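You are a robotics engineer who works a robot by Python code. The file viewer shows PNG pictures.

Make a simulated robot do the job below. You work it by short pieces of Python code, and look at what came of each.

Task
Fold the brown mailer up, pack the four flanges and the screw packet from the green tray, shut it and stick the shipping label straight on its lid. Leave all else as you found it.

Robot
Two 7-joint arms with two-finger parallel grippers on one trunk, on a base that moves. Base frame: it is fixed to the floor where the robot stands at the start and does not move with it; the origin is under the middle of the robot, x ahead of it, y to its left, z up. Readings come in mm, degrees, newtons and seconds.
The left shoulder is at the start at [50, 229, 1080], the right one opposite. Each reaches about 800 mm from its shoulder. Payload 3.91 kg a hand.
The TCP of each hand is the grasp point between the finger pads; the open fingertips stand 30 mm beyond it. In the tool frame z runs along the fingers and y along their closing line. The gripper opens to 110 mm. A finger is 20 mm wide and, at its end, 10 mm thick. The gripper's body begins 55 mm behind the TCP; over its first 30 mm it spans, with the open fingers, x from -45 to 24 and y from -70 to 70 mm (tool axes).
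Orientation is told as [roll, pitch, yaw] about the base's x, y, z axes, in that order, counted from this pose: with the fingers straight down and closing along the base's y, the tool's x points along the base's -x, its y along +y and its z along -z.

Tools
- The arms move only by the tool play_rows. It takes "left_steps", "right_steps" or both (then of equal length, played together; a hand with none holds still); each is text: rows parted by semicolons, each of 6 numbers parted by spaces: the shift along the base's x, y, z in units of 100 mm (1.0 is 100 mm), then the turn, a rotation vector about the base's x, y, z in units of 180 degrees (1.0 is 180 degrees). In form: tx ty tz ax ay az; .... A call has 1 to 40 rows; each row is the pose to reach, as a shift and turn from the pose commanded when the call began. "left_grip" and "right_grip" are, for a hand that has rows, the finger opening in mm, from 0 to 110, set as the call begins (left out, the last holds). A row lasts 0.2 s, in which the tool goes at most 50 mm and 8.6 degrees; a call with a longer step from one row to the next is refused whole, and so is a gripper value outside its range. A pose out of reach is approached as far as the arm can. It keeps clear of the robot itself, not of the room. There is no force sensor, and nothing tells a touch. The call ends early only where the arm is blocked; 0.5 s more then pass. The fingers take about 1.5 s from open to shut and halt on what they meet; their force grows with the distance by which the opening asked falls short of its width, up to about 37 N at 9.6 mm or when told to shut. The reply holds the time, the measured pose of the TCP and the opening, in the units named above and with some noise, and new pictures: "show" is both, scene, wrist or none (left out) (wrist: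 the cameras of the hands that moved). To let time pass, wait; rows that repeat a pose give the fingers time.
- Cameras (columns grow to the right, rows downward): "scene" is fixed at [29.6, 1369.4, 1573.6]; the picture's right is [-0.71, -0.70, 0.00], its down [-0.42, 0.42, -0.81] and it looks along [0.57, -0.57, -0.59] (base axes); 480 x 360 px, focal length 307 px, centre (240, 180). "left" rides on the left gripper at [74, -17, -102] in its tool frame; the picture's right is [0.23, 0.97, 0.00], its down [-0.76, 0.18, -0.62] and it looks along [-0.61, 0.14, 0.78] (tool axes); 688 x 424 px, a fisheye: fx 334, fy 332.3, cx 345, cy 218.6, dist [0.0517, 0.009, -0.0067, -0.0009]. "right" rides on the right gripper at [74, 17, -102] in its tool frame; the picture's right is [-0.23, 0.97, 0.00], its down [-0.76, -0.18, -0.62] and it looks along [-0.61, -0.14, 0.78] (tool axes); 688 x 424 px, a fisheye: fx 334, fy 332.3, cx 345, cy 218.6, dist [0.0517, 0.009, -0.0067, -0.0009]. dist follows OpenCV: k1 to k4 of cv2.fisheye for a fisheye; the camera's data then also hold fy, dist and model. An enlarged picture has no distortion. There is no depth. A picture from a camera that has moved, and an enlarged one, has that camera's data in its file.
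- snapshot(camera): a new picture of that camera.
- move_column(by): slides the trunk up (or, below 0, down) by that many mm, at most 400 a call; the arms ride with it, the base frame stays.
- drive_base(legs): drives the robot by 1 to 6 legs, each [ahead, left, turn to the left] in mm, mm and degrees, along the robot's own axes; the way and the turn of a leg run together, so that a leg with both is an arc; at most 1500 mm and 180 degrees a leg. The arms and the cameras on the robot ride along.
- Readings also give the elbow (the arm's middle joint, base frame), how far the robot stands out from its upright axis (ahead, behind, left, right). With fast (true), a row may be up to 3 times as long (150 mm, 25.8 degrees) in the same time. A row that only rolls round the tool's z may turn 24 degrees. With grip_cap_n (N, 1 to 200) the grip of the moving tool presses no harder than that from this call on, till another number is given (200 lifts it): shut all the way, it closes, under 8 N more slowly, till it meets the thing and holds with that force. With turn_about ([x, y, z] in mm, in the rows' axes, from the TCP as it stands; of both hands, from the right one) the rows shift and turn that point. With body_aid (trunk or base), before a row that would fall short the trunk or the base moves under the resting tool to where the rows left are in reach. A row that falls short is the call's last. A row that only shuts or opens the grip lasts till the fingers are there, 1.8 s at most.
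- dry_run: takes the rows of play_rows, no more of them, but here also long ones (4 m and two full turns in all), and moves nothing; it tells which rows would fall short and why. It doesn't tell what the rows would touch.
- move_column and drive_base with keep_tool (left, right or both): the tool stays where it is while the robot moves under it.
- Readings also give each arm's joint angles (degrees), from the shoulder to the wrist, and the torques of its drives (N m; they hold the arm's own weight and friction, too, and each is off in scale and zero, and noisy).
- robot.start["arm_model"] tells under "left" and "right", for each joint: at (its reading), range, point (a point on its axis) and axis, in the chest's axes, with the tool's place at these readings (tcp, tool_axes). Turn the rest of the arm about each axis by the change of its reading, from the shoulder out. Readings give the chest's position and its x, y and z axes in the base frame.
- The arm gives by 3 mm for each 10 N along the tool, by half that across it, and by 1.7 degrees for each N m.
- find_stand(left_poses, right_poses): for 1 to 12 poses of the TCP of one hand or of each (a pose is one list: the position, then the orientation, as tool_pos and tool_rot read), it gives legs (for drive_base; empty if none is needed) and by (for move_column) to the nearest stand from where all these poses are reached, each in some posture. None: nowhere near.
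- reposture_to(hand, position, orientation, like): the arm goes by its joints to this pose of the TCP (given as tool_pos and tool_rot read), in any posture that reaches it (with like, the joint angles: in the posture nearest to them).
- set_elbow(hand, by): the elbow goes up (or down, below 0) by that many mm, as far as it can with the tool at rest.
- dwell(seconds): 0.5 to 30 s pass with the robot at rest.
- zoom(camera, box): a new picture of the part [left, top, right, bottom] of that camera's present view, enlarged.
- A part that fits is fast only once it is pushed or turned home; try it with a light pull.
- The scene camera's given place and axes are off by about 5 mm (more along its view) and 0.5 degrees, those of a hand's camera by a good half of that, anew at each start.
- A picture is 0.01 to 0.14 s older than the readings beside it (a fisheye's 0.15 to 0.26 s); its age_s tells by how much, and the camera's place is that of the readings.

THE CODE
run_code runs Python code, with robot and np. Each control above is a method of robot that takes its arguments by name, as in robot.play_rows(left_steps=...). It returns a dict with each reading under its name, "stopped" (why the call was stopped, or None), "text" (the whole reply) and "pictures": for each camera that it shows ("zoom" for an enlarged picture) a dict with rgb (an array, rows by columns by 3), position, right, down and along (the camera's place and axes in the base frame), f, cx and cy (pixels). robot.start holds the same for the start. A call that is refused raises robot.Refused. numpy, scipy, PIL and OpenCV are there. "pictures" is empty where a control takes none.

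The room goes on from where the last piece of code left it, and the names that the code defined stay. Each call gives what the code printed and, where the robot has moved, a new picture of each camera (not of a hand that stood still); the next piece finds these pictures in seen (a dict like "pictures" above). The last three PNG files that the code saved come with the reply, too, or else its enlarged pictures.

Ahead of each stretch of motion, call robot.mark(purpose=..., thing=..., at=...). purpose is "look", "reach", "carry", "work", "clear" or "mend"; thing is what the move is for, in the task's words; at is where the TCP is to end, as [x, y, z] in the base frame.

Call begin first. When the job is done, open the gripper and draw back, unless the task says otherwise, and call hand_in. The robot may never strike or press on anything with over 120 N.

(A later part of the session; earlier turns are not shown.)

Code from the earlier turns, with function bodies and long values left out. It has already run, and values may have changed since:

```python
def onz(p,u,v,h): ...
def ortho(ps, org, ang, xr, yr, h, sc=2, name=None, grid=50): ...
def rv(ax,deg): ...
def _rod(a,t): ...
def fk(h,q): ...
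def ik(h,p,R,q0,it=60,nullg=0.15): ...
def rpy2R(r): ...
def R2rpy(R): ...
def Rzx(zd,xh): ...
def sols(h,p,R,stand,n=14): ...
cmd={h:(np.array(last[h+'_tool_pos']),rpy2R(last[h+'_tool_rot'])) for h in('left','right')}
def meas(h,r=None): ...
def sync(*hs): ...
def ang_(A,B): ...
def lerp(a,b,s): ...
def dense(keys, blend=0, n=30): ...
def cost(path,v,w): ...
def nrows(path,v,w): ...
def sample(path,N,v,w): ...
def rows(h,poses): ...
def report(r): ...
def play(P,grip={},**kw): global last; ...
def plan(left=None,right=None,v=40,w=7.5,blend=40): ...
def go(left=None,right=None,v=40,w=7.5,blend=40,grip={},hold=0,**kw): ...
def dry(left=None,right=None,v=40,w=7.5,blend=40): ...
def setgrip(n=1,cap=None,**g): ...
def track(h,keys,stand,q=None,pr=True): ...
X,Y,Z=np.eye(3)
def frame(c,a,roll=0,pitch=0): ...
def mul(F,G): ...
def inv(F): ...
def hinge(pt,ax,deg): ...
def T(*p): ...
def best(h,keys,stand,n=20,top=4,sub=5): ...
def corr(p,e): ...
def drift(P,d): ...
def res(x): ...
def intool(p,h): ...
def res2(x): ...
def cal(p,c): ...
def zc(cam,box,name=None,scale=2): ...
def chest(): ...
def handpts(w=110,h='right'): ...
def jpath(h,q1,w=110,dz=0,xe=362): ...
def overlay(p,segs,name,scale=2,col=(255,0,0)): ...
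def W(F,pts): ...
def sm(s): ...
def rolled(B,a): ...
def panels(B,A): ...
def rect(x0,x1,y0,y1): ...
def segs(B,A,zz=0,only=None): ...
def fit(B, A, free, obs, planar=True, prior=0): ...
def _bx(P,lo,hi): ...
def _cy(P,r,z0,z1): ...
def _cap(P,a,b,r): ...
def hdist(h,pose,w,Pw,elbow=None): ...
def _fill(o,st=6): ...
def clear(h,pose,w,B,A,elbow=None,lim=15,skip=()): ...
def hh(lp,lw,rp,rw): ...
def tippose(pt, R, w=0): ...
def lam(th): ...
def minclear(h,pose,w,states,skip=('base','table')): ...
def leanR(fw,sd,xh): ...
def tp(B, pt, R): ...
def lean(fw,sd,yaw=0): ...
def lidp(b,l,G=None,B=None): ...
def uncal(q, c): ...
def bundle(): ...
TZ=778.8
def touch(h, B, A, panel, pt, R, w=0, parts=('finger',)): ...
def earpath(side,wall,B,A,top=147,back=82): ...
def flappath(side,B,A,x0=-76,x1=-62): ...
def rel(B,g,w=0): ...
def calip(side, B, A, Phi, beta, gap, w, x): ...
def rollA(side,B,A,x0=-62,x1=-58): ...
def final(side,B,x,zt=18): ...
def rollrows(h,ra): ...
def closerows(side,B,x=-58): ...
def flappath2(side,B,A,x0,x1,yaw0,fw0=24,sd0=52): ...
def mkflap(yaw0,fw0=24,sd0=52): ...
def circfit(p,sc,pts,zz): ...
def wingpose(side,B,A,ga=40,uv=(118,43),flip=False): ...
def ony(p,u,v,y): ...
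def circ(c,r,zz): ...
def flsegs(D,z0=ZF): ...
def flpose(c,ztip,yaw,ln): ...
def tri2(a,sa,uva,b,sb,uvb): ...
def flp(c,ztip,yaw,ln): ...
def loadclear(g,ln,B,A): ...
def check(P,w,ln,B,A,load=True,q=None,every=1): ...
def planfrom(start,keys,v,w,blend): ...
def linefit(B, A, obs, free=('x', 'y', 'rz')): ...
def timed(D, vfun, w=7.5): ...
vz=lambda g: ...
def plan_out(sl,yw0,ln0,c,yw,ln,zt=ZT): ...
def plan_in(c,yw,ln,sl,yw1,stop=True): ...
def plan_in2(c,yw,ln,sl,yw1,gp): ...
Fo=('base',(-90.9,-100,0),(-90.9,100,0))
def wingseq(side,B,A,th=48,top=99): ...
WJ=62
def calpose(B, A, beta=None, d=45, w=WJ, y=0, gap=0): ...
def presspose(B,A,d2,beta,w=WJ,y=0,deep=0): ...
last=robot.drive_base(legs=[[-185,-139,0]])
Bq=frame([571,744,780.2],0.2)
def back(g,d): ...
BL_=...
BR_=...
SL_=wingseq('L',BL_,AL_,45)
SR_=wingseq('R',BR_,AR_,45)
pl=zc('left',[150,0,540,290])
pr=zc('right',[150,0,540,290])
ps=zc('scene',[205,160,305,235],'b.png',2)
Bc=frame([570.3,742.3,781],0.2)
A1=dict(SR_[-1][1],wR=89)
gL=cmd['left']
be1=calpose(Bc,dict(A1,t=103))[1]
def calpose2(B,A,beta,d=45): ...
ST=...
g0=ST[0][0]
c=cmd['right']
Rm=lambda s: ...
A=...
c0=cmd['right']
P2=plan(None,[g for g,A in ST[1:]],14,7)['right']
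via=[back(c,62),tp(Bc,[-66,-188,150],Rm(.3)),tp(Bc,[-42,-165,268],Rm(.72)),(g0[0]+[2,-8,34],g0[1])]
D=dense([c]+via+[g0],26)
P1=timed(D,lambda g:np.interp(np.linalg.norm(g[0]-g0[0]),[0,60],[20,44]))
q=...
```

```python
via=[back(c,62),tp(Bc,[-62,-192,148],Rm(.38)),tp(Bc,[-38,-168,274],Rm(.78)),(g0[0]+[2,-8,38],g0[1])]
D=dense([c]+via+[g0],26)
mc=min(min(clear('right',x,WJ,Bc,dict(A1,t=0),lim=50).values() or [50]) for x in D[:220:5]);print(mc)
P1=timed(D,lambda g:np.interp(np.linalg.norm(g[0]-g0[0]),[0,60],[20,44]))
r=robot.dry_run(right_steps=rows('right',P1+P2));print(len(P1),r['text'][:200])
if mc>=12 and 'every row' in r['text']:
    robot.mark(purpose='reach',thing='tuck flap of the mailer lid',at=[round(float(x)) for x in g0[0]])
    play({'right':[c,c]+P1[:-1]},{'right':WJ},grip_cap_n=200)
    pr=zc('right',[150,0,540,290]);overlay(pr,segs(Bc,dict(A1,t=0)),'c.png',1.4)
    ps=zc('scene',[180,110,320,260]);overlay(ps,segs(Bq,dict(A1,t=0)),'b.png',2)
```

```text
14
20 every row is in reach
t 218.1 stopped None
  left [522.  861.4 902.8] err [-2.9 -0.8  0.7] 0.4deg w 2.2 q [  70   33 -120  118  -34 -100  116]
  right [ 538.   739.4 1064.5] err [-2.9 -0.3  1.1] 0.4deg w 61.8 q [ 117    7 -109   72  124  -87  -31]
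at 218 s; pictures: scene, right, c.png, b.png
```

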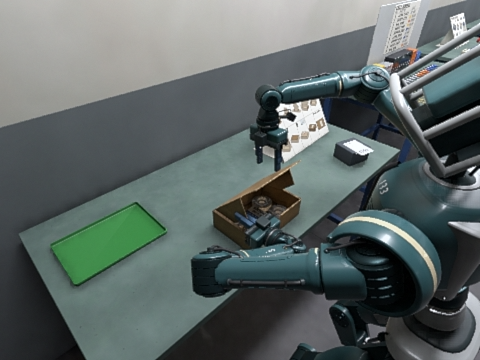

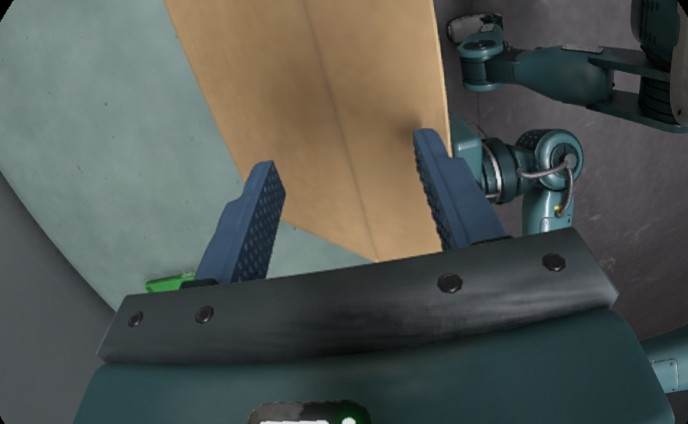

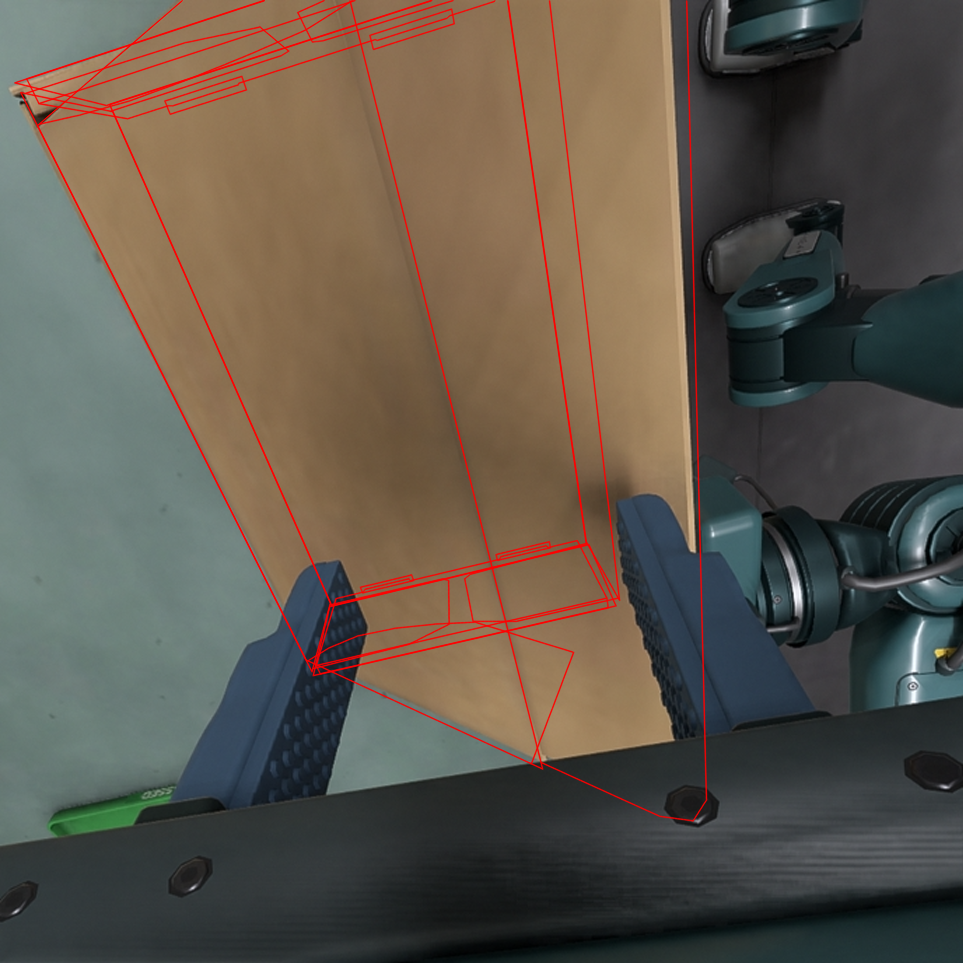

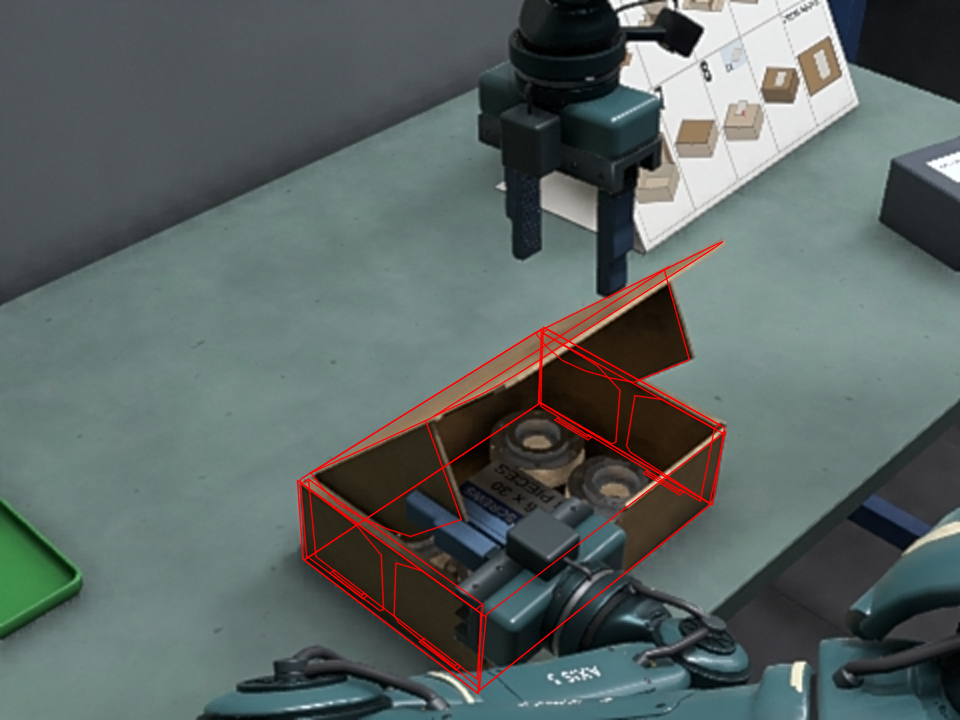

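```python
robot.mark(purpose='work',thing='tuck flap of the mailer lid, folded in',at=[round(float(x)) for x in ST[-1][0][0]])
play({'right':[g0]+P2+[P2[-1]]})
A=dict(A1,t=103)
pr=zc('right',[150,0,540,290]);overlay(pr,segs(Bc,A),'c.png',1.4)
ps=zc('scene',[205,150,305,225]);overlay(ps,segs(Bq,A),'b.png',2)
pl=zc('left',[0,0,420,300]);overlay(pl,segs(Bc,A),'a.png',1.2)
```

```text
t 220.3 stopped None
  left [524.6 861.6 900.7] err [-0.3 -0.6 -1.4] 0.5deg w 2.4 q [  70   33 -120  118  -34  -99  116]
  right [540.4 742.8 977.8] err [-1.8  0.6  0.8] 0.7deg w 62.3 q [ 112    8 -116   81  115  -72  -25]
at 220 s; pictures: scene, right, left, c.png, b.png, a.png
```

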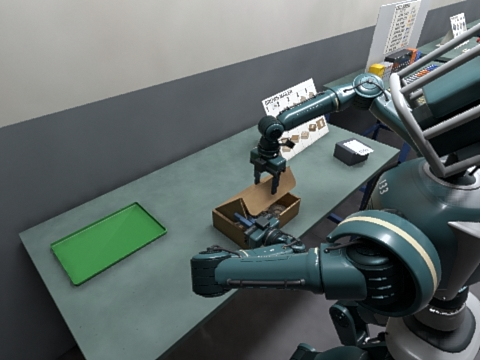

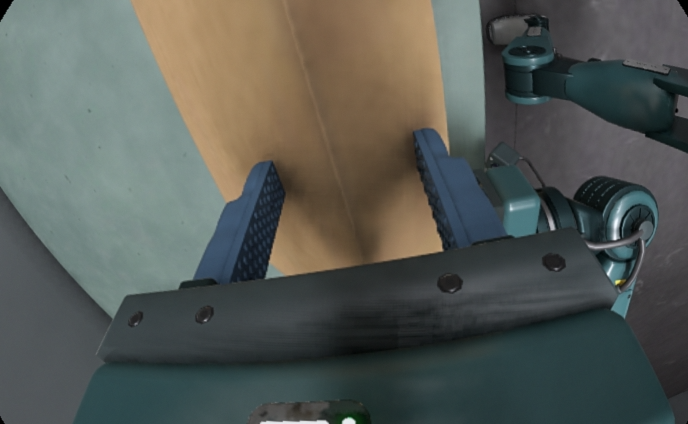

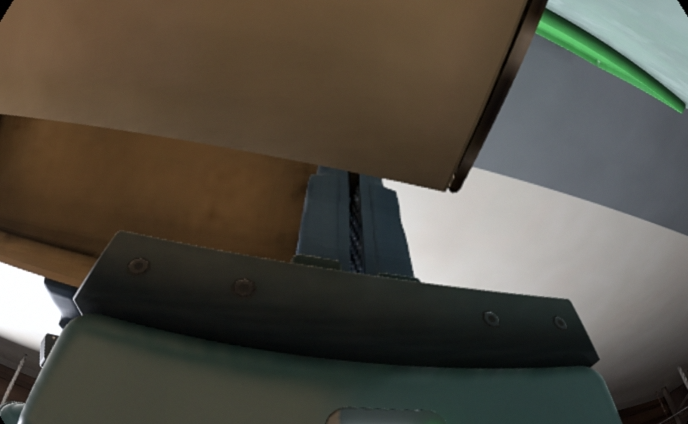

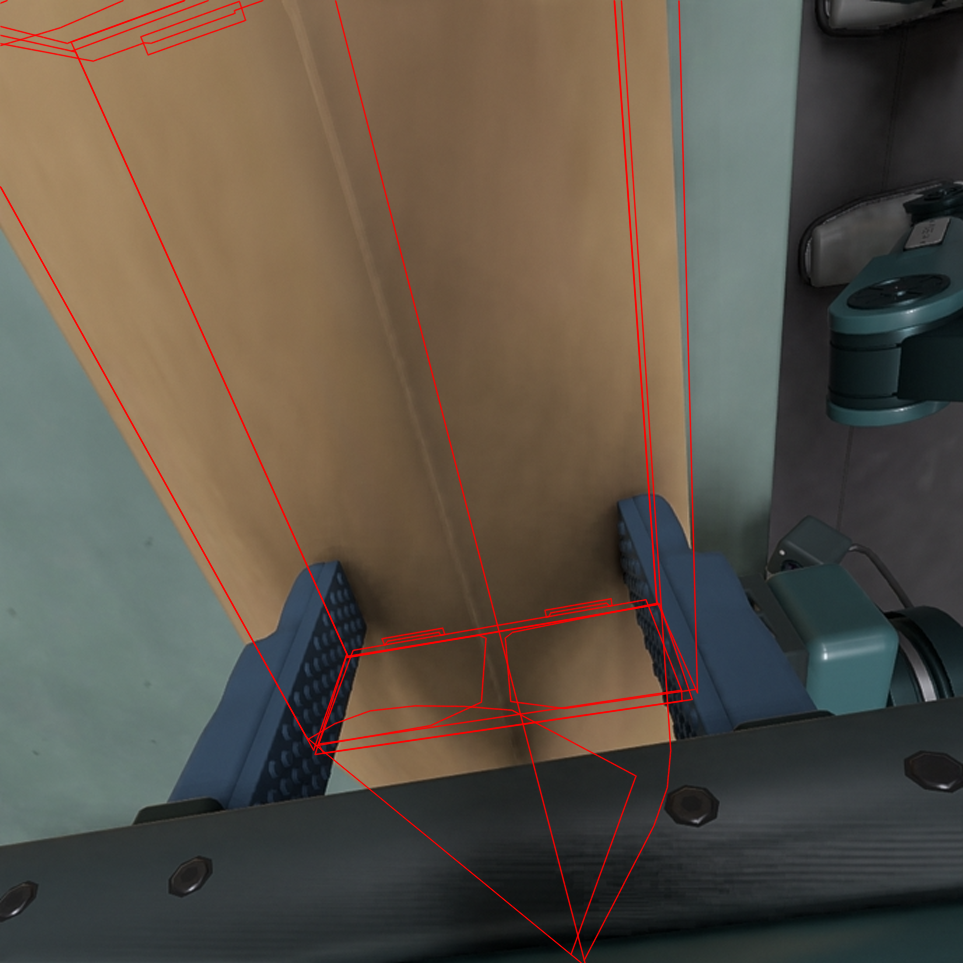

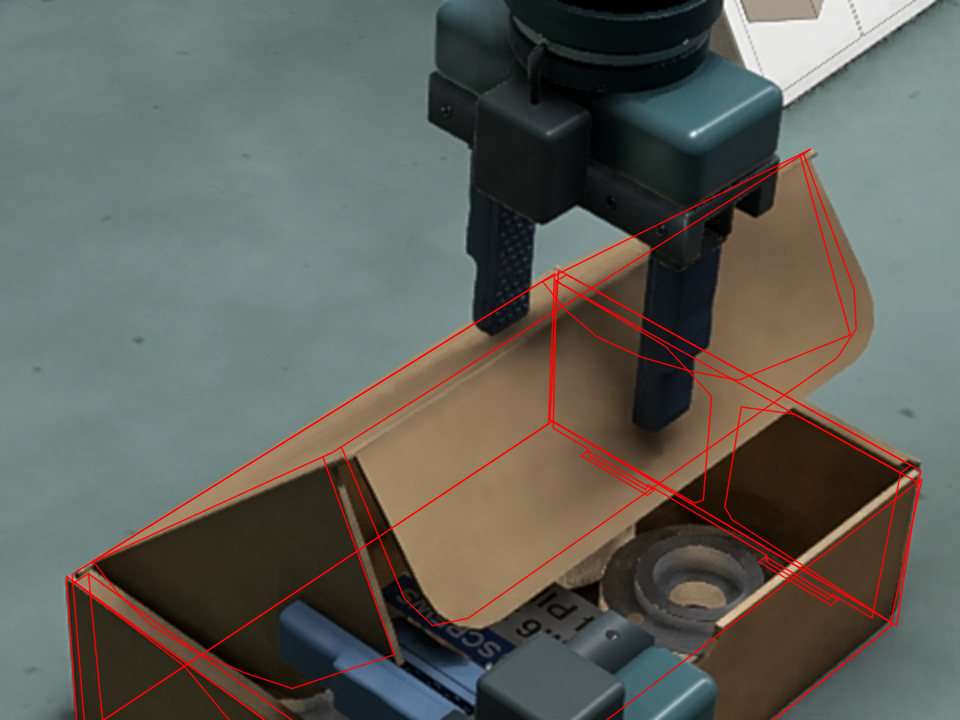

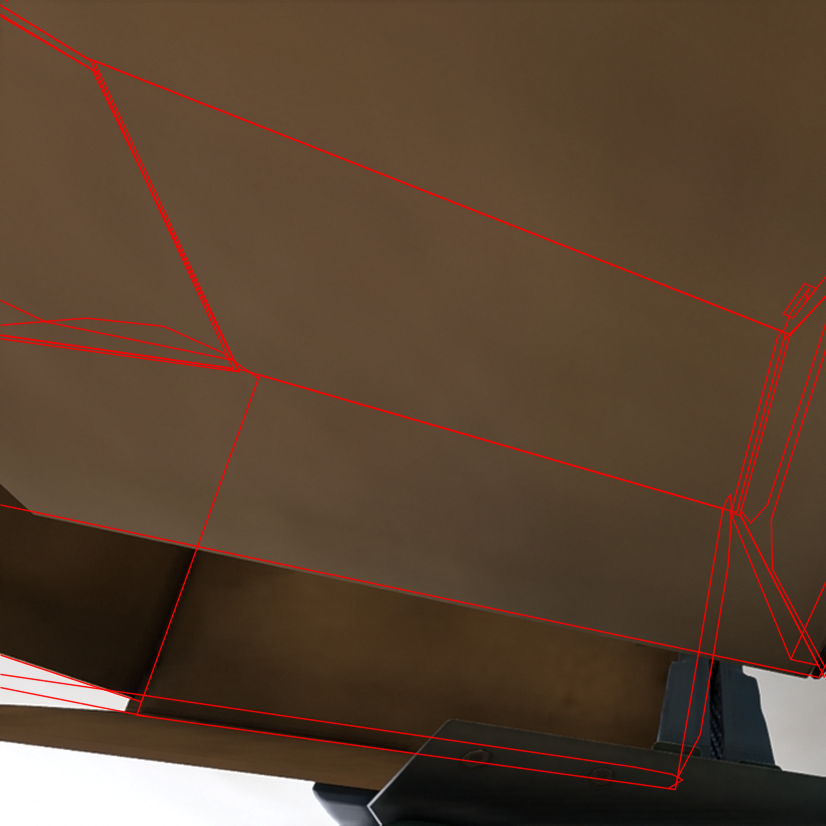

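```python
pl2=zc('left',[0,150,200,350]);overlay(pl2,segs(Bc,A),'a.png',1.3)
obs=[(ps,2,'tuck',(415,-90,-1.4),(415,90,-1.4),(500,618)),(ps,2,'tuck',(415,-90,-1.4),(415,90,-1.4),(835,383)),
 (ps,2,'tuck',(345,118,-1.4),(395,118,-1.4),(357,459)),(ps,2,'tuck',(345,118,-1.4),(395,118,-1.4),(420,597)),
 (ps,2,'tuck',(345,-118,-1.4),(395,-118,-1.4),(815,165)),(ps,2,'tuck',(345,-118,-1.4),(395,-118,-1.4),(866,280)),
 (ps,2,'lid',(180,122,-1.4),(340,122,-1.4),(330,458)),(ps,2,'lid',(343,-100,-1.4),(343,100,-1.4),(450,384)),
 (ps,2,'base',(89,134.9,0),(89,134.9,79),(70,600)),(ps,2,'base',(-89,134.9,79.5),(89,134.9,79.5),(180,655)),(ps,2,'base',(-89,-134.9,79.5),(89,-134.9,79.5),(870,433))]
B2,A2=linefit(Bq,A,obs,('x','y','l','t'))
overlay(ps,segs(B2,A2),'b.png',2)
print(meas('right')[0],R2rpy(meas('right')[1]),R2rpy(cmd['right'][1]))
```

```text
res [-0.1  1.   0.5 -0.4  0.  -0.2  0.5 -0.4  0.1  0.2 -0.2] B [572.9 741.6 780.2] 0.2 {'l': np.float64(47.7), 't': np.float64(96.1)}
[540.4 742.8 977.8] [-1.6 -0.1 90.4] [-2.3  0.  90.2]
at 220 s; pictures: a.png, b.png
```

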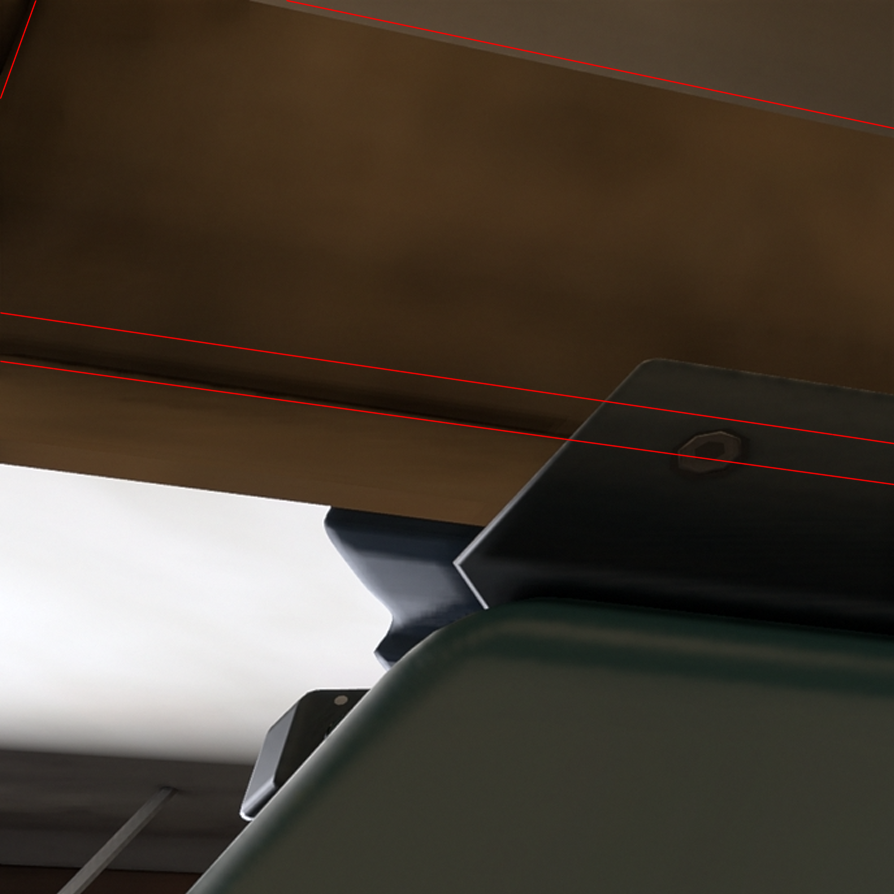

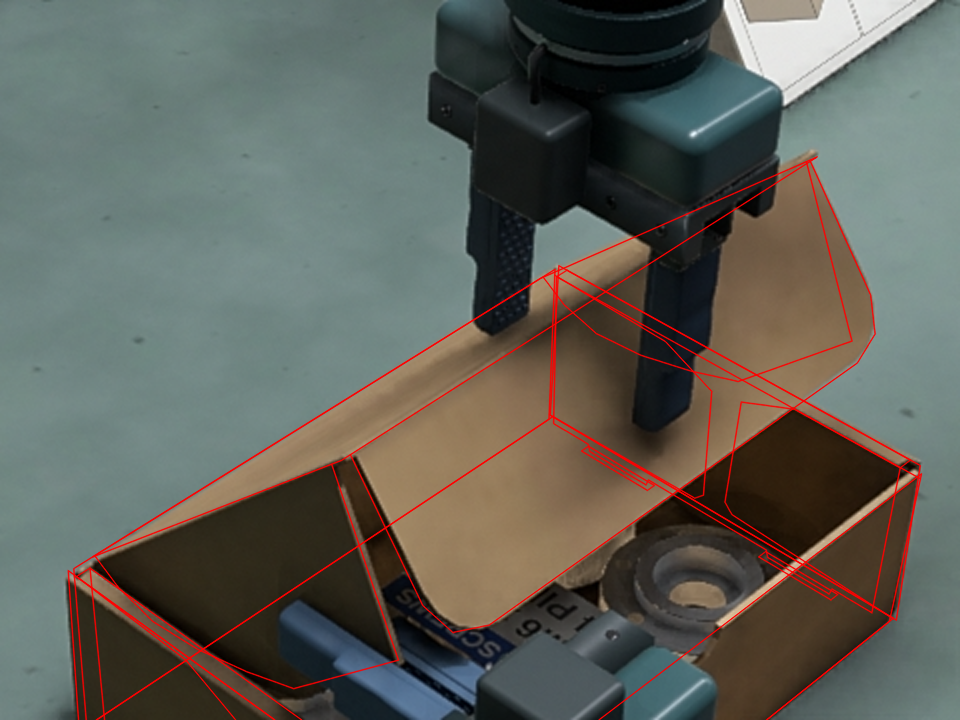

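```python
Bc=frame([571.5,742.3,781],0.2);WE=59
def calT(th,t=105):
    A=dict(A1,t=t,l=th+1,wL=89,wR=89);return calpose(Bc,A,None,45,WE)[0],A
CR=[calT(th) for th in np.linspace(47,62,6)]
for g,A in CR[::2]+[calT(62),calT(66),calT(71)]:print(A['l']-1,g[0].round(1),R2rpy(g[1]).round(),W(inv(Bc),W(panels(Bc,A)['tuck'],[415,0,-1.4])).round(1),clear('right',g,55.5,Bc,A,lim=12))
cl=cmd['left'];Lwait=(np.array([500,1005,930.]),lean(35,0))
DL=dense([cl,back(cl,60),(np.array([478,935,912.]),lerp(cl,Lwait,.45)[1]),Lwait],24)
PL=timed(DL,lambda g:36);print(len(PL))
n0=5
PR=[lerp(cmd['right'],CR[0][0],s) for s in(.5,1)]+[CR[0][0]]*n0
rest=sample(dense([g for g,A in CR]),max(5,len(PL)+2-len(PR)),10,5);ths=[47]*(n0+2)+list(np.linspace(47,62,len(rest)+1)[1:])
PR+=rest;PLf=[cl,cl]+PL;PLf+=[PLf[-1]]*(len(PR)-len(PLf))
for a,b,th in zip(PLf,PR,ths):print(round(th),W(inv(Bc),a[0]+30*a[1][:,2]).round(),clear('left',a,22,Bc,dict(A1,t=105,l=th+1,wL=89),lim=15),hh(a,22,b,56))
print(robot.dry_run(left_steps=rows('left',PLf),right_steps=rows('right',PR))['text'][:300])
```

```text
47.0 [537.6 742.2 973.2] [-7.  0. 90.] [-72.2   0.  134.9] {'finger-lid': 0, 'finger-tuck': 0}
53.0 [526.4 742.1 959.5] [-13.   0.  90.] [-77.2   0.  117.6] {'finger-lid': 0, 'finger-tuck': 0}
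59.0 [516.7 742.1 944.7] [-19.   0.  90.] [-80.3   0.   99.8] {'finger-lid': 0, 'finger-tuck': 0}
62 [512.4 742.1 937. ] [-22.   0.  90.] [-81.2   0.   90.8] {'finger-lid': 0, 'finger-tuck': 0}
66 [507.4 742.1 926.3] [-26.   0.  90.] [-81.6   0.   78.8] {'finger-lid': 0, 'finger-tuck': 0}
71 [502.2 742.1 912.6] [-31.  -0.  90.] [-81.    0.   63.7] {'finger-front': 10, 'finger-lid': 0, 'finger-tuck': 0}
10
47 [-16. 121. 122.] {'finger-tuck': 1, 'finger-wL': 6} 64
47 [-16. 121. 122.] {'finger-tuck': 1, 'finger-wL': 6} 63
47 [-37. 120. 121.] {'finger-tuck': 1, 'finger-wL': 6} 75
47 [-69. 125. 121.] {'finger-tuck': 4, 'finger-wL': 10} 97
47 [-72. 146. 120.] {'finger-tuck': 15, 'finger-wL': 8} 112
47 [-69. 167. 119.] {} 121
47 [-66. 187. 119.] {} 130
50 [-63. 205. 119.] {} 131
53 [-60. 222. 120.] {} 131
56 [-57. 238. 122.] {} 138
59 [-55. 254. 123.] {} 152
62 [-53. 263. 124.] {} 161
every row is in reach
at 220 s; pictures: scene
```

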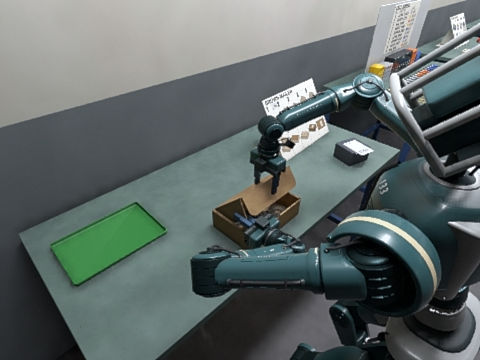

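```python
DL=dense([cl,back(cl,66),(np.array([474,935,912.]),lerp(cl,Lwait,.45)[1]),Lwait],22)
PL=timed(DL,lambda g:36)
print([clear('left',a,18,Bc,dict(A1,t=97,l=47.7,wL=89),lim=15) for a in PL[:4]])
robot.mark(purpose='clear',thing='left wing of the mailer lid',at=[500,1005,930])
play({'left':[cl,cl]+PL[:4]},{'left':18})
PR=[lerp(cmd['right'],CR[0][0],s) for s in(.5,1)]+sample(dense([g for g,A in CR]),6,10,5);PR+=[PR[-1]]
PL2=PL[4:];PL2+=[PL2[-1]]*(len(PR)-len(PL2));PR+=[PR[-1]]*(len(PL2)-len(PR))
robot.mark(purpose='work',thing='lid of the mailer, tuck flap into the box',at=[round(float(x)) for x in calT(71)[0][0]])
play({'left':PL2,'right':PR},{'right':55.5})
A=CR[-1][1]
pr=zc('right',[150,0,540,290]);overlay(pr,segs(Bc,A),'c.png',1.2)
ps=zc('scene',[205,160,305,235]);overlay(ps,segs(B2,A),'b.png',2)
pl=zc('left',[0,0,330,260]);overlay(pl,segs(Bc,A),'a.png',1.4)
```

```text
[{'finger-tuck': 8, 'finger-wL': 4}, {'finger-tuck': 9, 'finger-wL': 13}, {'finger-wL': 14}, {}]
t 222.2 stopped None
  left [468.4 907.  908.3] err [0.3 1.  0.6] 0.3deg w 18.2 q [  63   50 -109  137  -27  -92  104]
  right [540.3 742.7 977.3] err [-1.9  0.5  0.3] 0.5deg w 62.4 q [ 113    8 -116   82  115  -72  -25]
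t 224.1 stopped None
  left [ 501.  1006.   929.2] err [ 1.   1.  -0.8] 0.6deg w 18.2 q [ 87  71 -97 130  50 -67  69]
  right [511.1 741.8 936.8] err [-1.3 -0.3 -0.2] 0.6deg w 55.8 q [ 119    6 -125  104   90  -54    6]
at 224 s; pictures: scene, right, left, c.png, b.png, a.png
```

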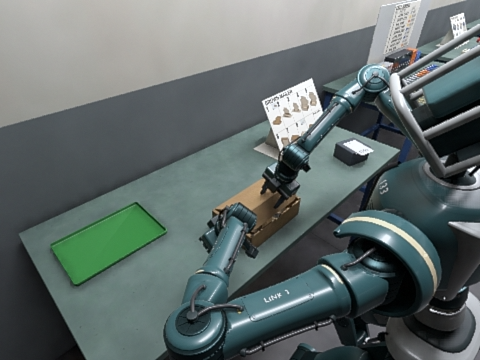

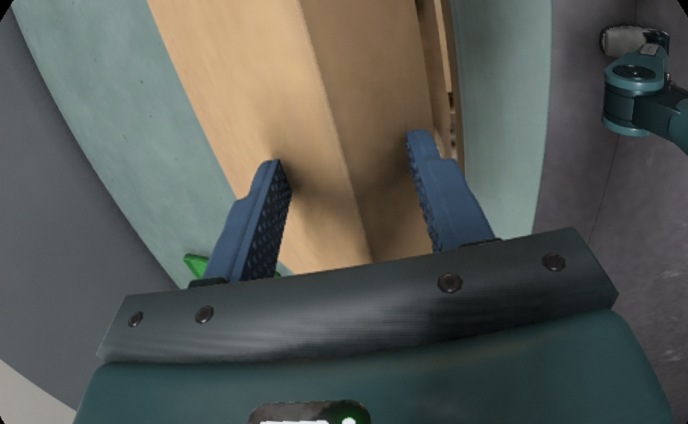

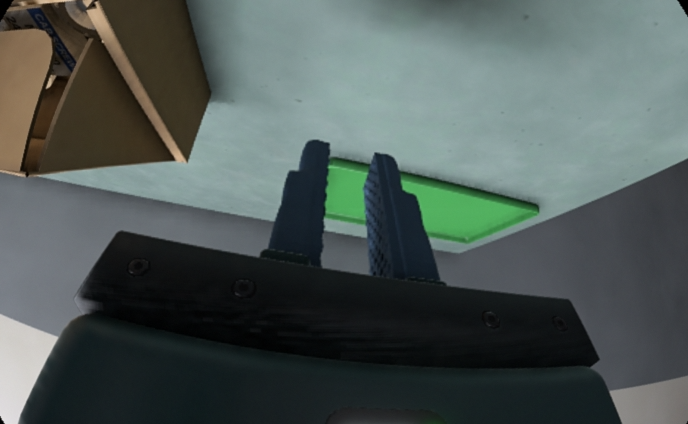

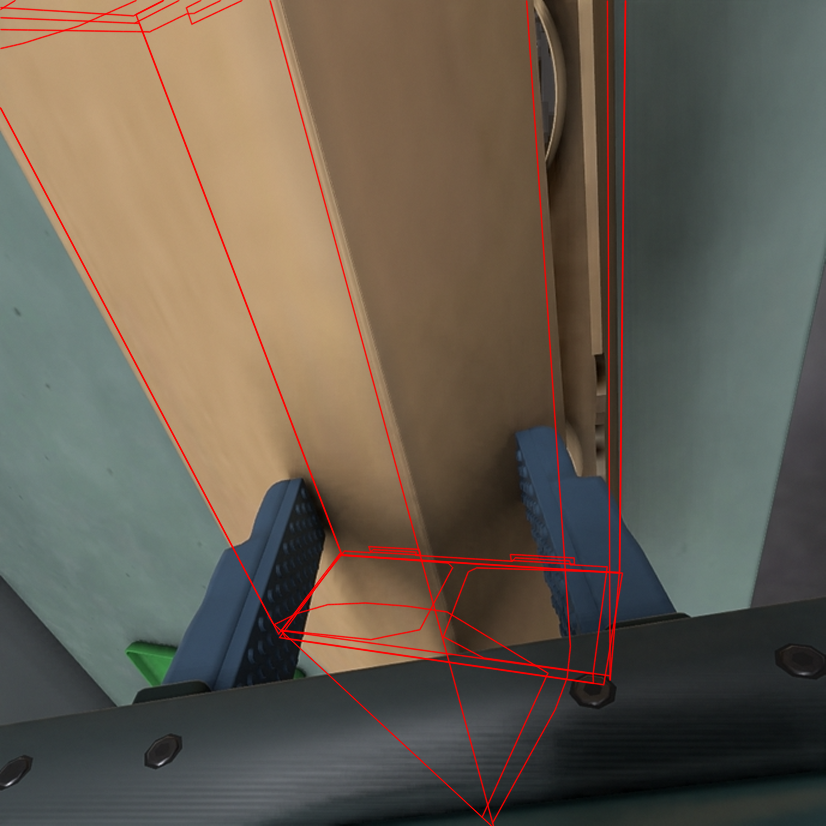

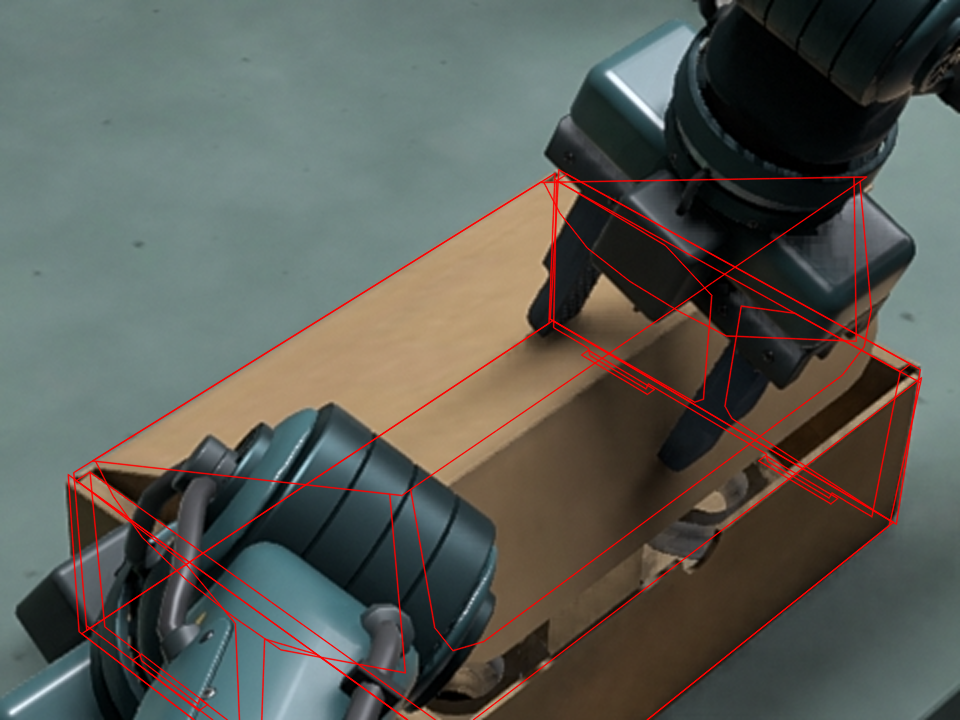

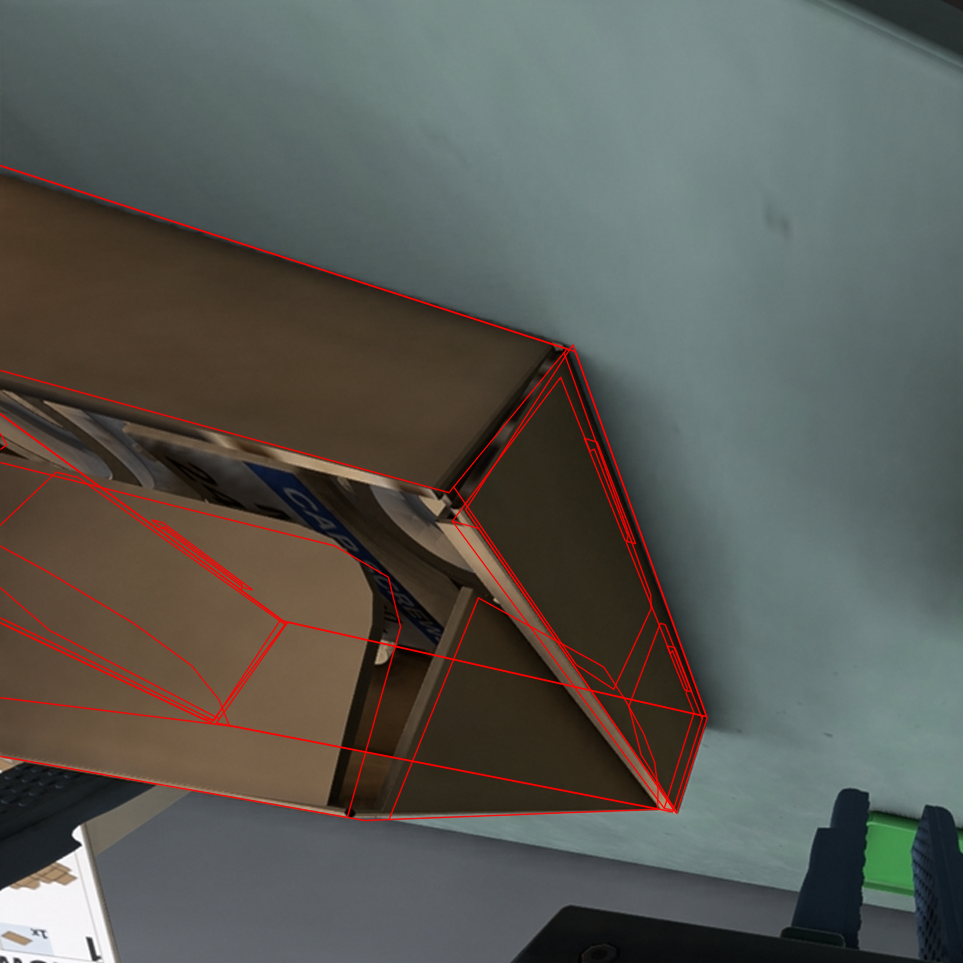

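```python
Tip=('tuck',(415,-90,-1.4),(415,90,-1.4));Cre=('lid',(343.5,-100,-1.4),(343.5,100,-1.4));Fi=('front',(-167.5,-100,1.4),(-167.5,100,1.4))
obs=[(pl,1.4,*Tip,(120,487)),(pl,1.4,*Tip,(300,527)),(pr,1.2,*Tip,(536,20)),(pr,1.2,*Tip,(565,420)),(pl,1.4,*Cre,(20,760)),(pl,1.4,*Cre,(330,812)),(pr,1.2,*Cre,(283,5)),(pr,1.2,*Cre,(425,520)),
(pl,1.4,'tuck',(345,118,-1.4),(395,118,-1.4),(372,610)),(pr,1.2,*Fi,(582,10)),(pr,1.2,*Fi,(591,350)),(pl,1.4,*Fi,(300,467)),(pl,1.4,*Fo,(20,178)),(pl,1.4,*Fo,(550,345)),(pr,1.2,*Fo,(626,20)),(pr,1.2,*Fo,(620,470)),(pl,1.4,'base',(-89,134.9,0),(89,134.9,0),(640,535))]
B4,A4=linefit(Bc,A,obs,('x','y','l','t','f'))
F=panels(B4,A4);H=W(F['back'],[168,0,0])
for k,pt in(('tuck',[415,0,-1.4]),('front',[-167.5,0,1.4])):
    v=W(F[k],pt)-H;print(k,v.round(1),np.hypot(v[0],v[2]).round(1))
```

```text
res [-1.6 -0.4 -0.6  0.7 -1.  -0.3  1.   2.5  1.8 -0.3 -0.1  0.5 -1.5 -0.8 -0.1 -0.5  1.4] B [572.5 738.8 781. ] 0.2 {'l': np.float64(63.9), 't': np.float64(103.9), 'f': np.float64(88.7)}
tuck [-173.6   -0.6   10. ] 173.9
front [-180.8   -0.6   -0.5] 180.8
at 224 s; pictures: none, as the robot has not moved
```

```python
K=[calT(th)[0] for th in(65,68,71)]
g,A=calT(71);be=calpose(Bc,A,None,45,WE)[1];cdir=Bc[1]@rv(Y,-be)@X
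d2=343-W(inv(panels(Bc,A)['lid']),g[0]+30*g[1][:,2]+cdir*WE/2)[0];print(be,d2)
K2=[]
for th,b,dp in((73,22,0),(76,13,.3),(80,5,.8),(85,-1,1.5),(90,-5,1.8)):
    A=dict(A1,t=np.interp(th,[71,90],[99,89]),l=th+1,wL=89,wR=89,f=88.5);gg=presspose(Bc,A,d2,b,WE,0,dp);K2.append(gg)
    print(th,gg[0].round(1),clear('right',gg,55.5,Bc,A,lim=12))
PR=sample(dense([cmd['right']]+K),3,10,5)+sample(dense([K[-1]]+K2),7,12,7)
print(robot.dry_run(right_steps=rows('right',PR))['text'][:200])
play({'right':PR+[PR[-1]]*2})
pr=zc('right',[150,0,540,290]);overlay(pr,segs(Bc,A),'c.png',1.2)
ps=zc('scene',[205,170,305,245],'b.png',2)
pl=zc('left',[0,0,330,260],'a.png',1)
```

```text
31.048954325434593 48.180399372105
73 [502.9 742.1 914.7] {'finger-lid': 0, 'finger-tuck': 0}
76 [504.1 742.1 913.8] {'finger-lid': 0, 'finger-tuck': 4}
80 [505.6 742.1 909.4] {'finger-lid': -1, 'finger-tuck': 7}
85 [507.1 742.1 901. ] {'finger-front': 11, 'finger-lid': -1, 'finger-tuck': 8}
90 [508.8 742.1 891.5] {'finger-front': 4, 'finger-lid': -2, 'finger-tuck': 9}
every row is in reach
t 226.6 stopped None
  left [ 501.2 1005.8  929.6] err [ 1.2  0.8 -0.4] 0.4deg w 18.2 q [ 87  71 -97 130  50 -67  69]
  right [509.2 741.5 891.1] err [ 0.4 -0.6 -0.4] 0.4deg w 55.1 q [ 103    7 -118   84  112  -68  -22]
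at 227 s; pictures: scene, right, c.png, b.png, a.png
```

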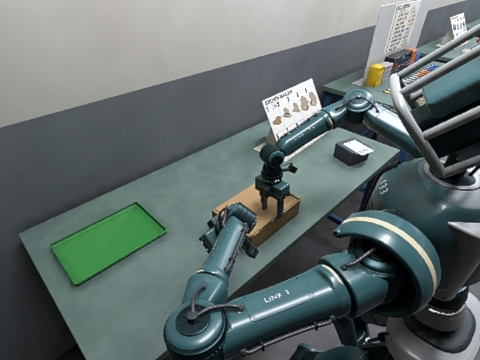

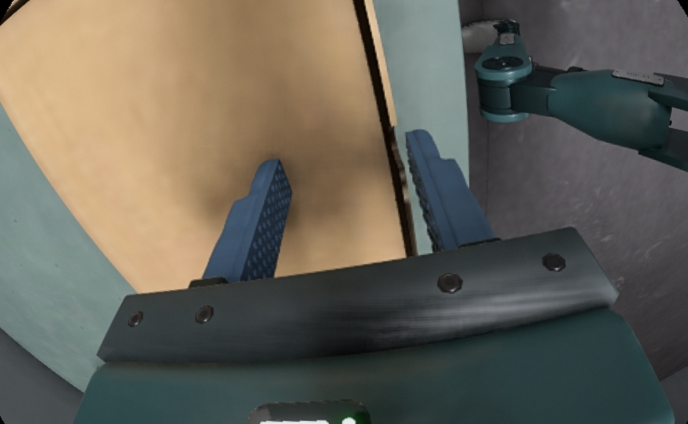

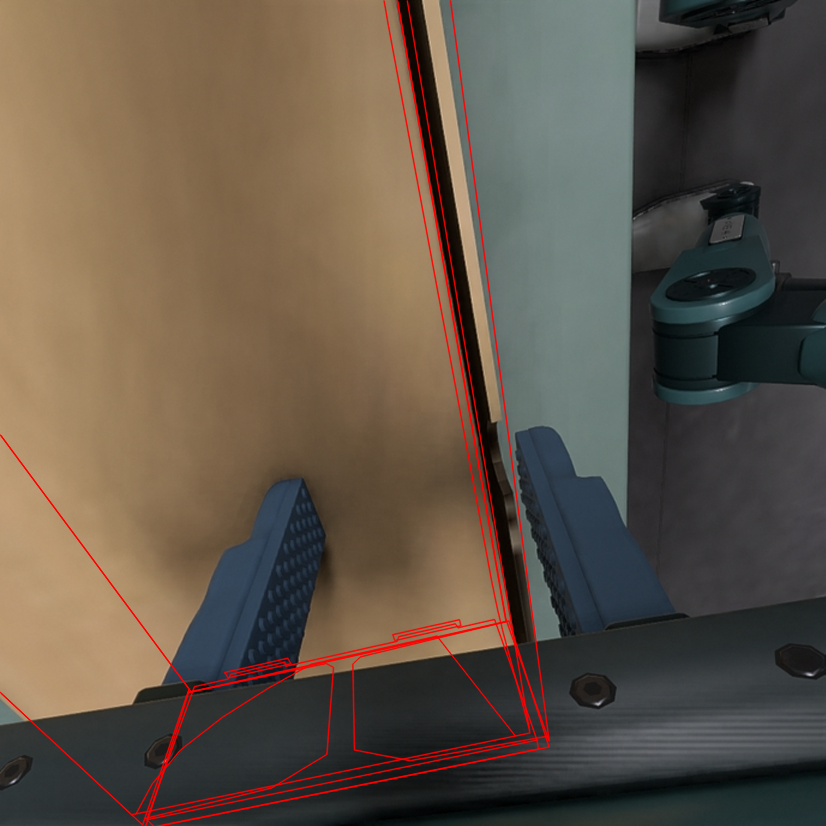

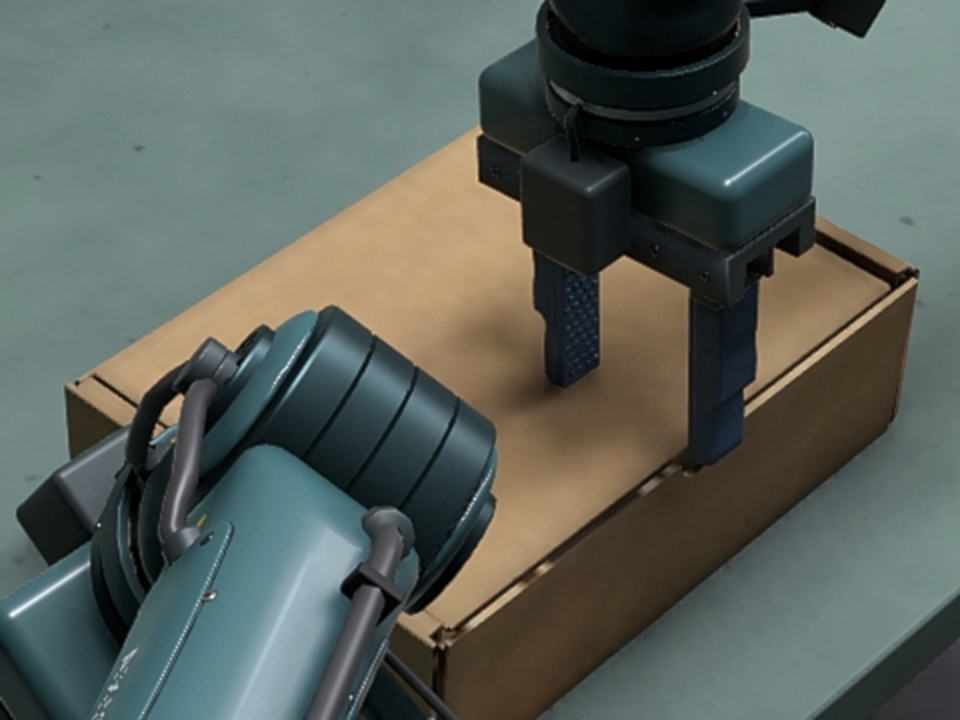

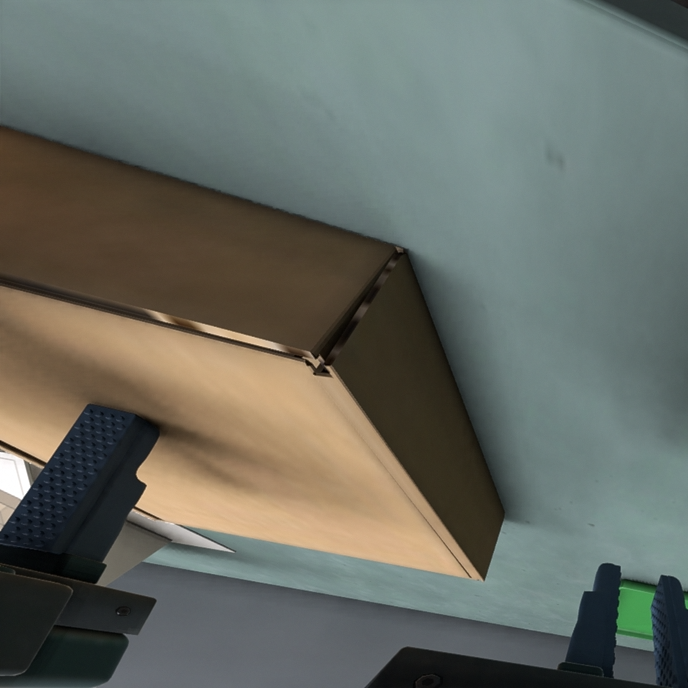

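```python
pd=zc('scene',[322,128,382,173],'a.png',2)
pc=zc('scene',[280,100,335,150],'b.png',2)
pl=robot.snapshot(camera='right')
```

```text
at 227 s; pictures: a.png, b.png
```

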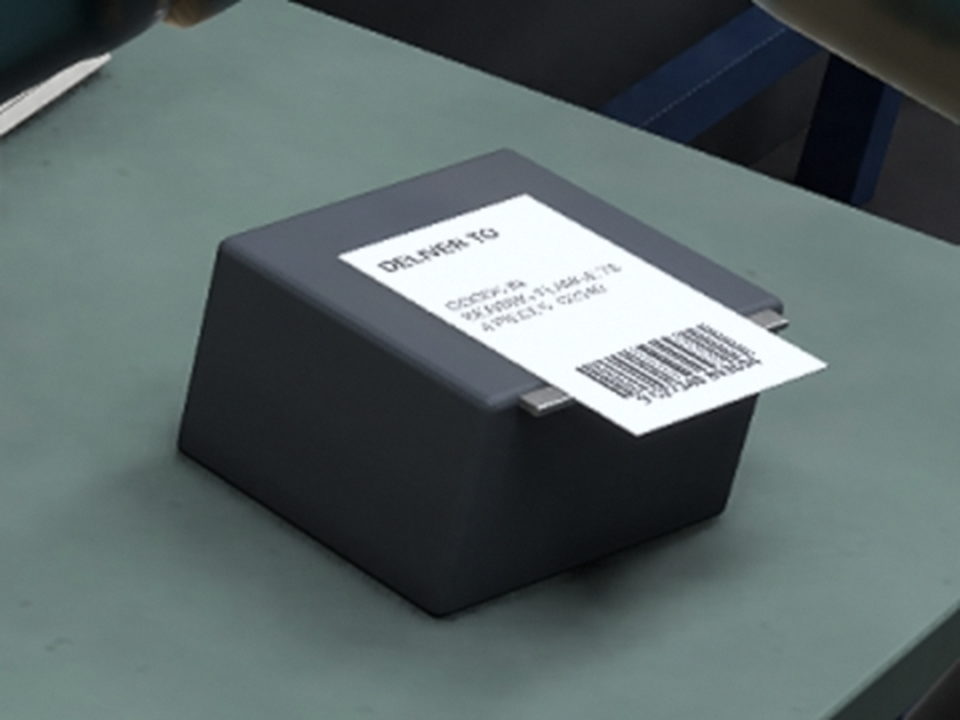

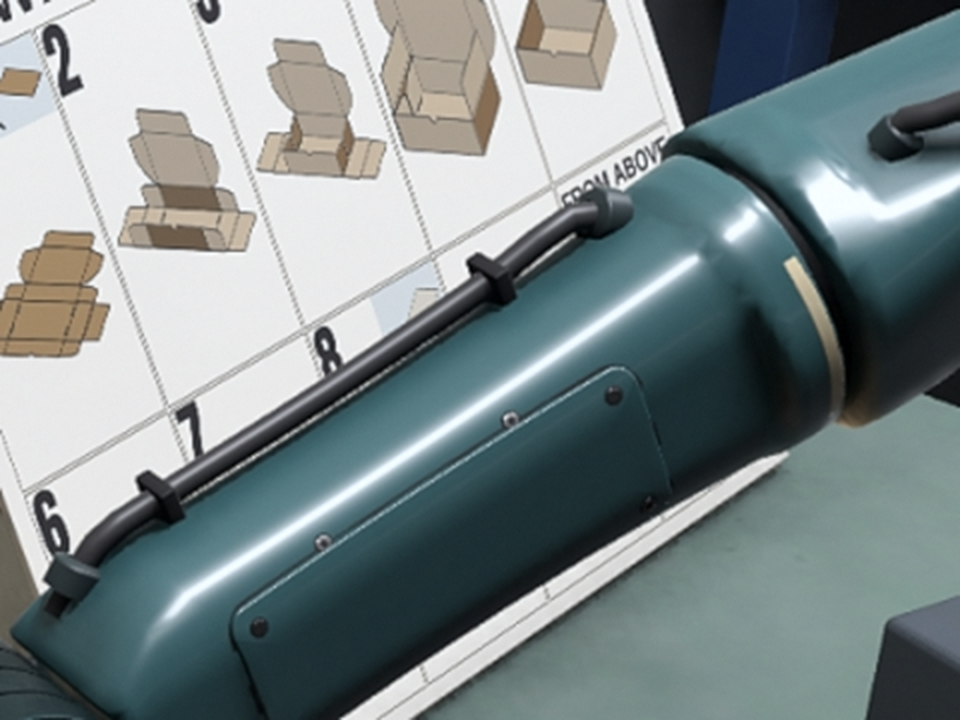

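```python
for zz in(850,855,860):
    print(zz,[onz(pd,u/2,v/2,zz)[:2].round(1).tolist() for u,v in[(827,365),(638,436),(338,256),(526,194)]],'lip',[onz(pd,u/2,v/2,zz-2)[:2].round(1).tolist() for u,v in[(538,408),(790,321)]],'top',[onz(pd,u/2,v/2,zz-1)[:2].round(1).tolist() for u,v in[(486,404),(783,303),(220,243)]])
print('foot',[onz(pd,u/2,v/2,TZ)[:2].round(1).tolist() for u,v in[(438,618),(726,513),(177,449)]])
def labpose(edge,yaw,pitch,depth,side=1):
    # edge: middle of the label's front edge; the fingertips reach 'depth' in from it; side=1: camera on the right
    d=rv(Z,yaw)@X;zt=rv(Z,yaw)@rv(Y,pitch)@X;xt=rv(Z,yaw)@(-side*Y);R=np.c_[xt,np.cross(zt,xt),zt]
    return (np.array(edge,float)+d*depth-30*zt,R)
E0=np.array([467,128,855.]);E1=np.array([572-58,741,873.])
for side in(1,-1):
    K=[labpose(E0,-15,0,-40,side),labpose(E0,-15,0,17,side),labpose(E0+[-60,20,40],-15,0,17,side),labpose([480,450,930],-8,0,17,side),labpose(E1,0,8,17,side)]
    print(side);best('right',K,chest(),n=16,top=3,sub=3)
print(last['right_joint angles'])
```

```text
850 [[457.1, 82.3], [476.5, 156.7], [588.0, 125.5], [567.6, 51.2]] lip [[504.9, 159.5], [477.4, 62.6]] top [[515.6, 169.6], [483.0, 56.0], [617.5, 141.9]]
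855 [[454.2, 91.2], [473.4, 165.1], [584.1, 134.2], [563.8, 60.3]] lip [[501.6, 167.8], [474.3, 71.7]] top [[512.3, 177.9], [479.9, 65.1], [613.4, 150.4]]
860 [[451.2, 100.1], [470.3, 173.5], [580.2, 142.8], [560.1, 69.5]] lip [[498.3, 176.2], [471.2, 80.7]] top [[508.9, 186.2], [476.8, 74.2], [609.3, 158.9]]
foot [[512.8, 172.0], [480.8, 59.0], [616.0, 144.3]]
1
  margin 9 err 0 [-28, 21, 45, 97, -54, 23, -3] [-35, 24, 46, 104, -57, 17, 8] [3, 3, -51, 109, -63, -58, -28]
  margin 7 err 0 [-33, 26, 40, 97, 146, -18, 163] [-40, 30, 42, 104, 150, -12, 165] [-12, -13, -37, 109, 109, 38, 140]
  margin 0 err 19 [-9, 94, -62, 97, 109, 73, -98] [-5, 102, -67, 104, 111, 74, -98] [53, 16, -102, 109, 148, 99, -172]
-1
  margin 0 err 7 [24, 94, -93, 97, -73, -70, -99] [18, 101, -86, 104, -72, -70, -100] [55, 15, -104, 109, -30, -100, -171]
  margin 0 err 162 [-18, 12, 54, 97, 104, -35, 9] [-18, 12, 57, 104, 94, -37, 22] [-29, -23, -19, 111, -40, -7, 85]
  margin 0 err 165 [11, 0, 80, 97, 76, -67, 9] [4, 1, 74, 104, 77, -62, 19] [-29, -23, -19, 111, -37, -7, 82]
[103.3, 7.3, -118.1, 84.0, 112.2, -67.7, -22.4]
at 227 s; pictures: none, as the robot has not moved
```

```python
E0=np.array([465.9,122.1,851.5]);YW=-15.3
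c=cmd['right'];pre=labpose(E0,YW,0,-40)
up=(c[0]+[0,-25,55],c[1])
D=dense([c,up,(np.array([440,330,905.]),lerp(c,pre,.72)[1]),pre],50)
P=timed(D,lambda g:46,7.8);print(len(P))
q=np.array(last['right_joint angles'])
for g in P[::2]+[P[-1],labpose(E0,YW,0,18)]:
    q,e,mg,Ps=ik('right',g[0]-chest(),g[1],q,it=20,nullg=.1);print(g[0].round(),q.round(),round(e),(Ps[3]+chest()).round(),clear('right',g,55,Bc,A,lim=30))
print(robot.dry_run(right_steps=rows('right',P+[labpose(E0,YW,0,18)]))['text'][:300])
```

```text
16
[509. 730. 915.] [ 100.   12. -109.   86.  106.  -76.  -21.] 0 [ 411.  464. 1183.] {'finger-front': 27, 'finger-lid': 21, 'finger-tuck': 27}
[498. 655. 940.] [ 104.   28. -108.  106.   93.  -76.  -12.] 0 [ 383.  383. 1199.] {}
[483. 573. 931.] [ 104.   45. -111.  124.   71.  -76.   -4.] 0 [ 336.  305. 1183.] {}
[469. 491. 922.] [  96.   65. -111.  137.   45.  -77.   -4.] 0 [ 256.  238. 1144.] {}
[454. 409. 913.] [  83.   86. -109.  142.   17.  -65.   -5.] 0 [ 147.  203. 1123.] {}
[439. 326. 902.] [  69.  100. -109.  136.  -18.  -49.   14.] 0 [  71.  202. 1141.] {}
[421. 244. 881.] [  62.  103. -114.  122.  -55.  -48.   49.] 0 [  59.  204. 1151.] {}
[403. 163. 858.] [  50.   96. -115.  102.  -73.  -64.   76.] 0 [  89.  201. 1139.] {}
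[398. 141. 852.] [  41.   93. -109.   95.  -74.  -69.   82.] 0 [ 103.  200. 1130.] {}
[454. 125. 852.] [ 39.  89. -99.  88. -73. -61.  83.] 0 [ 122.  201. 1111.] {'body-table': 17}
every row is in reach
at 227 s; pictures: scene
```

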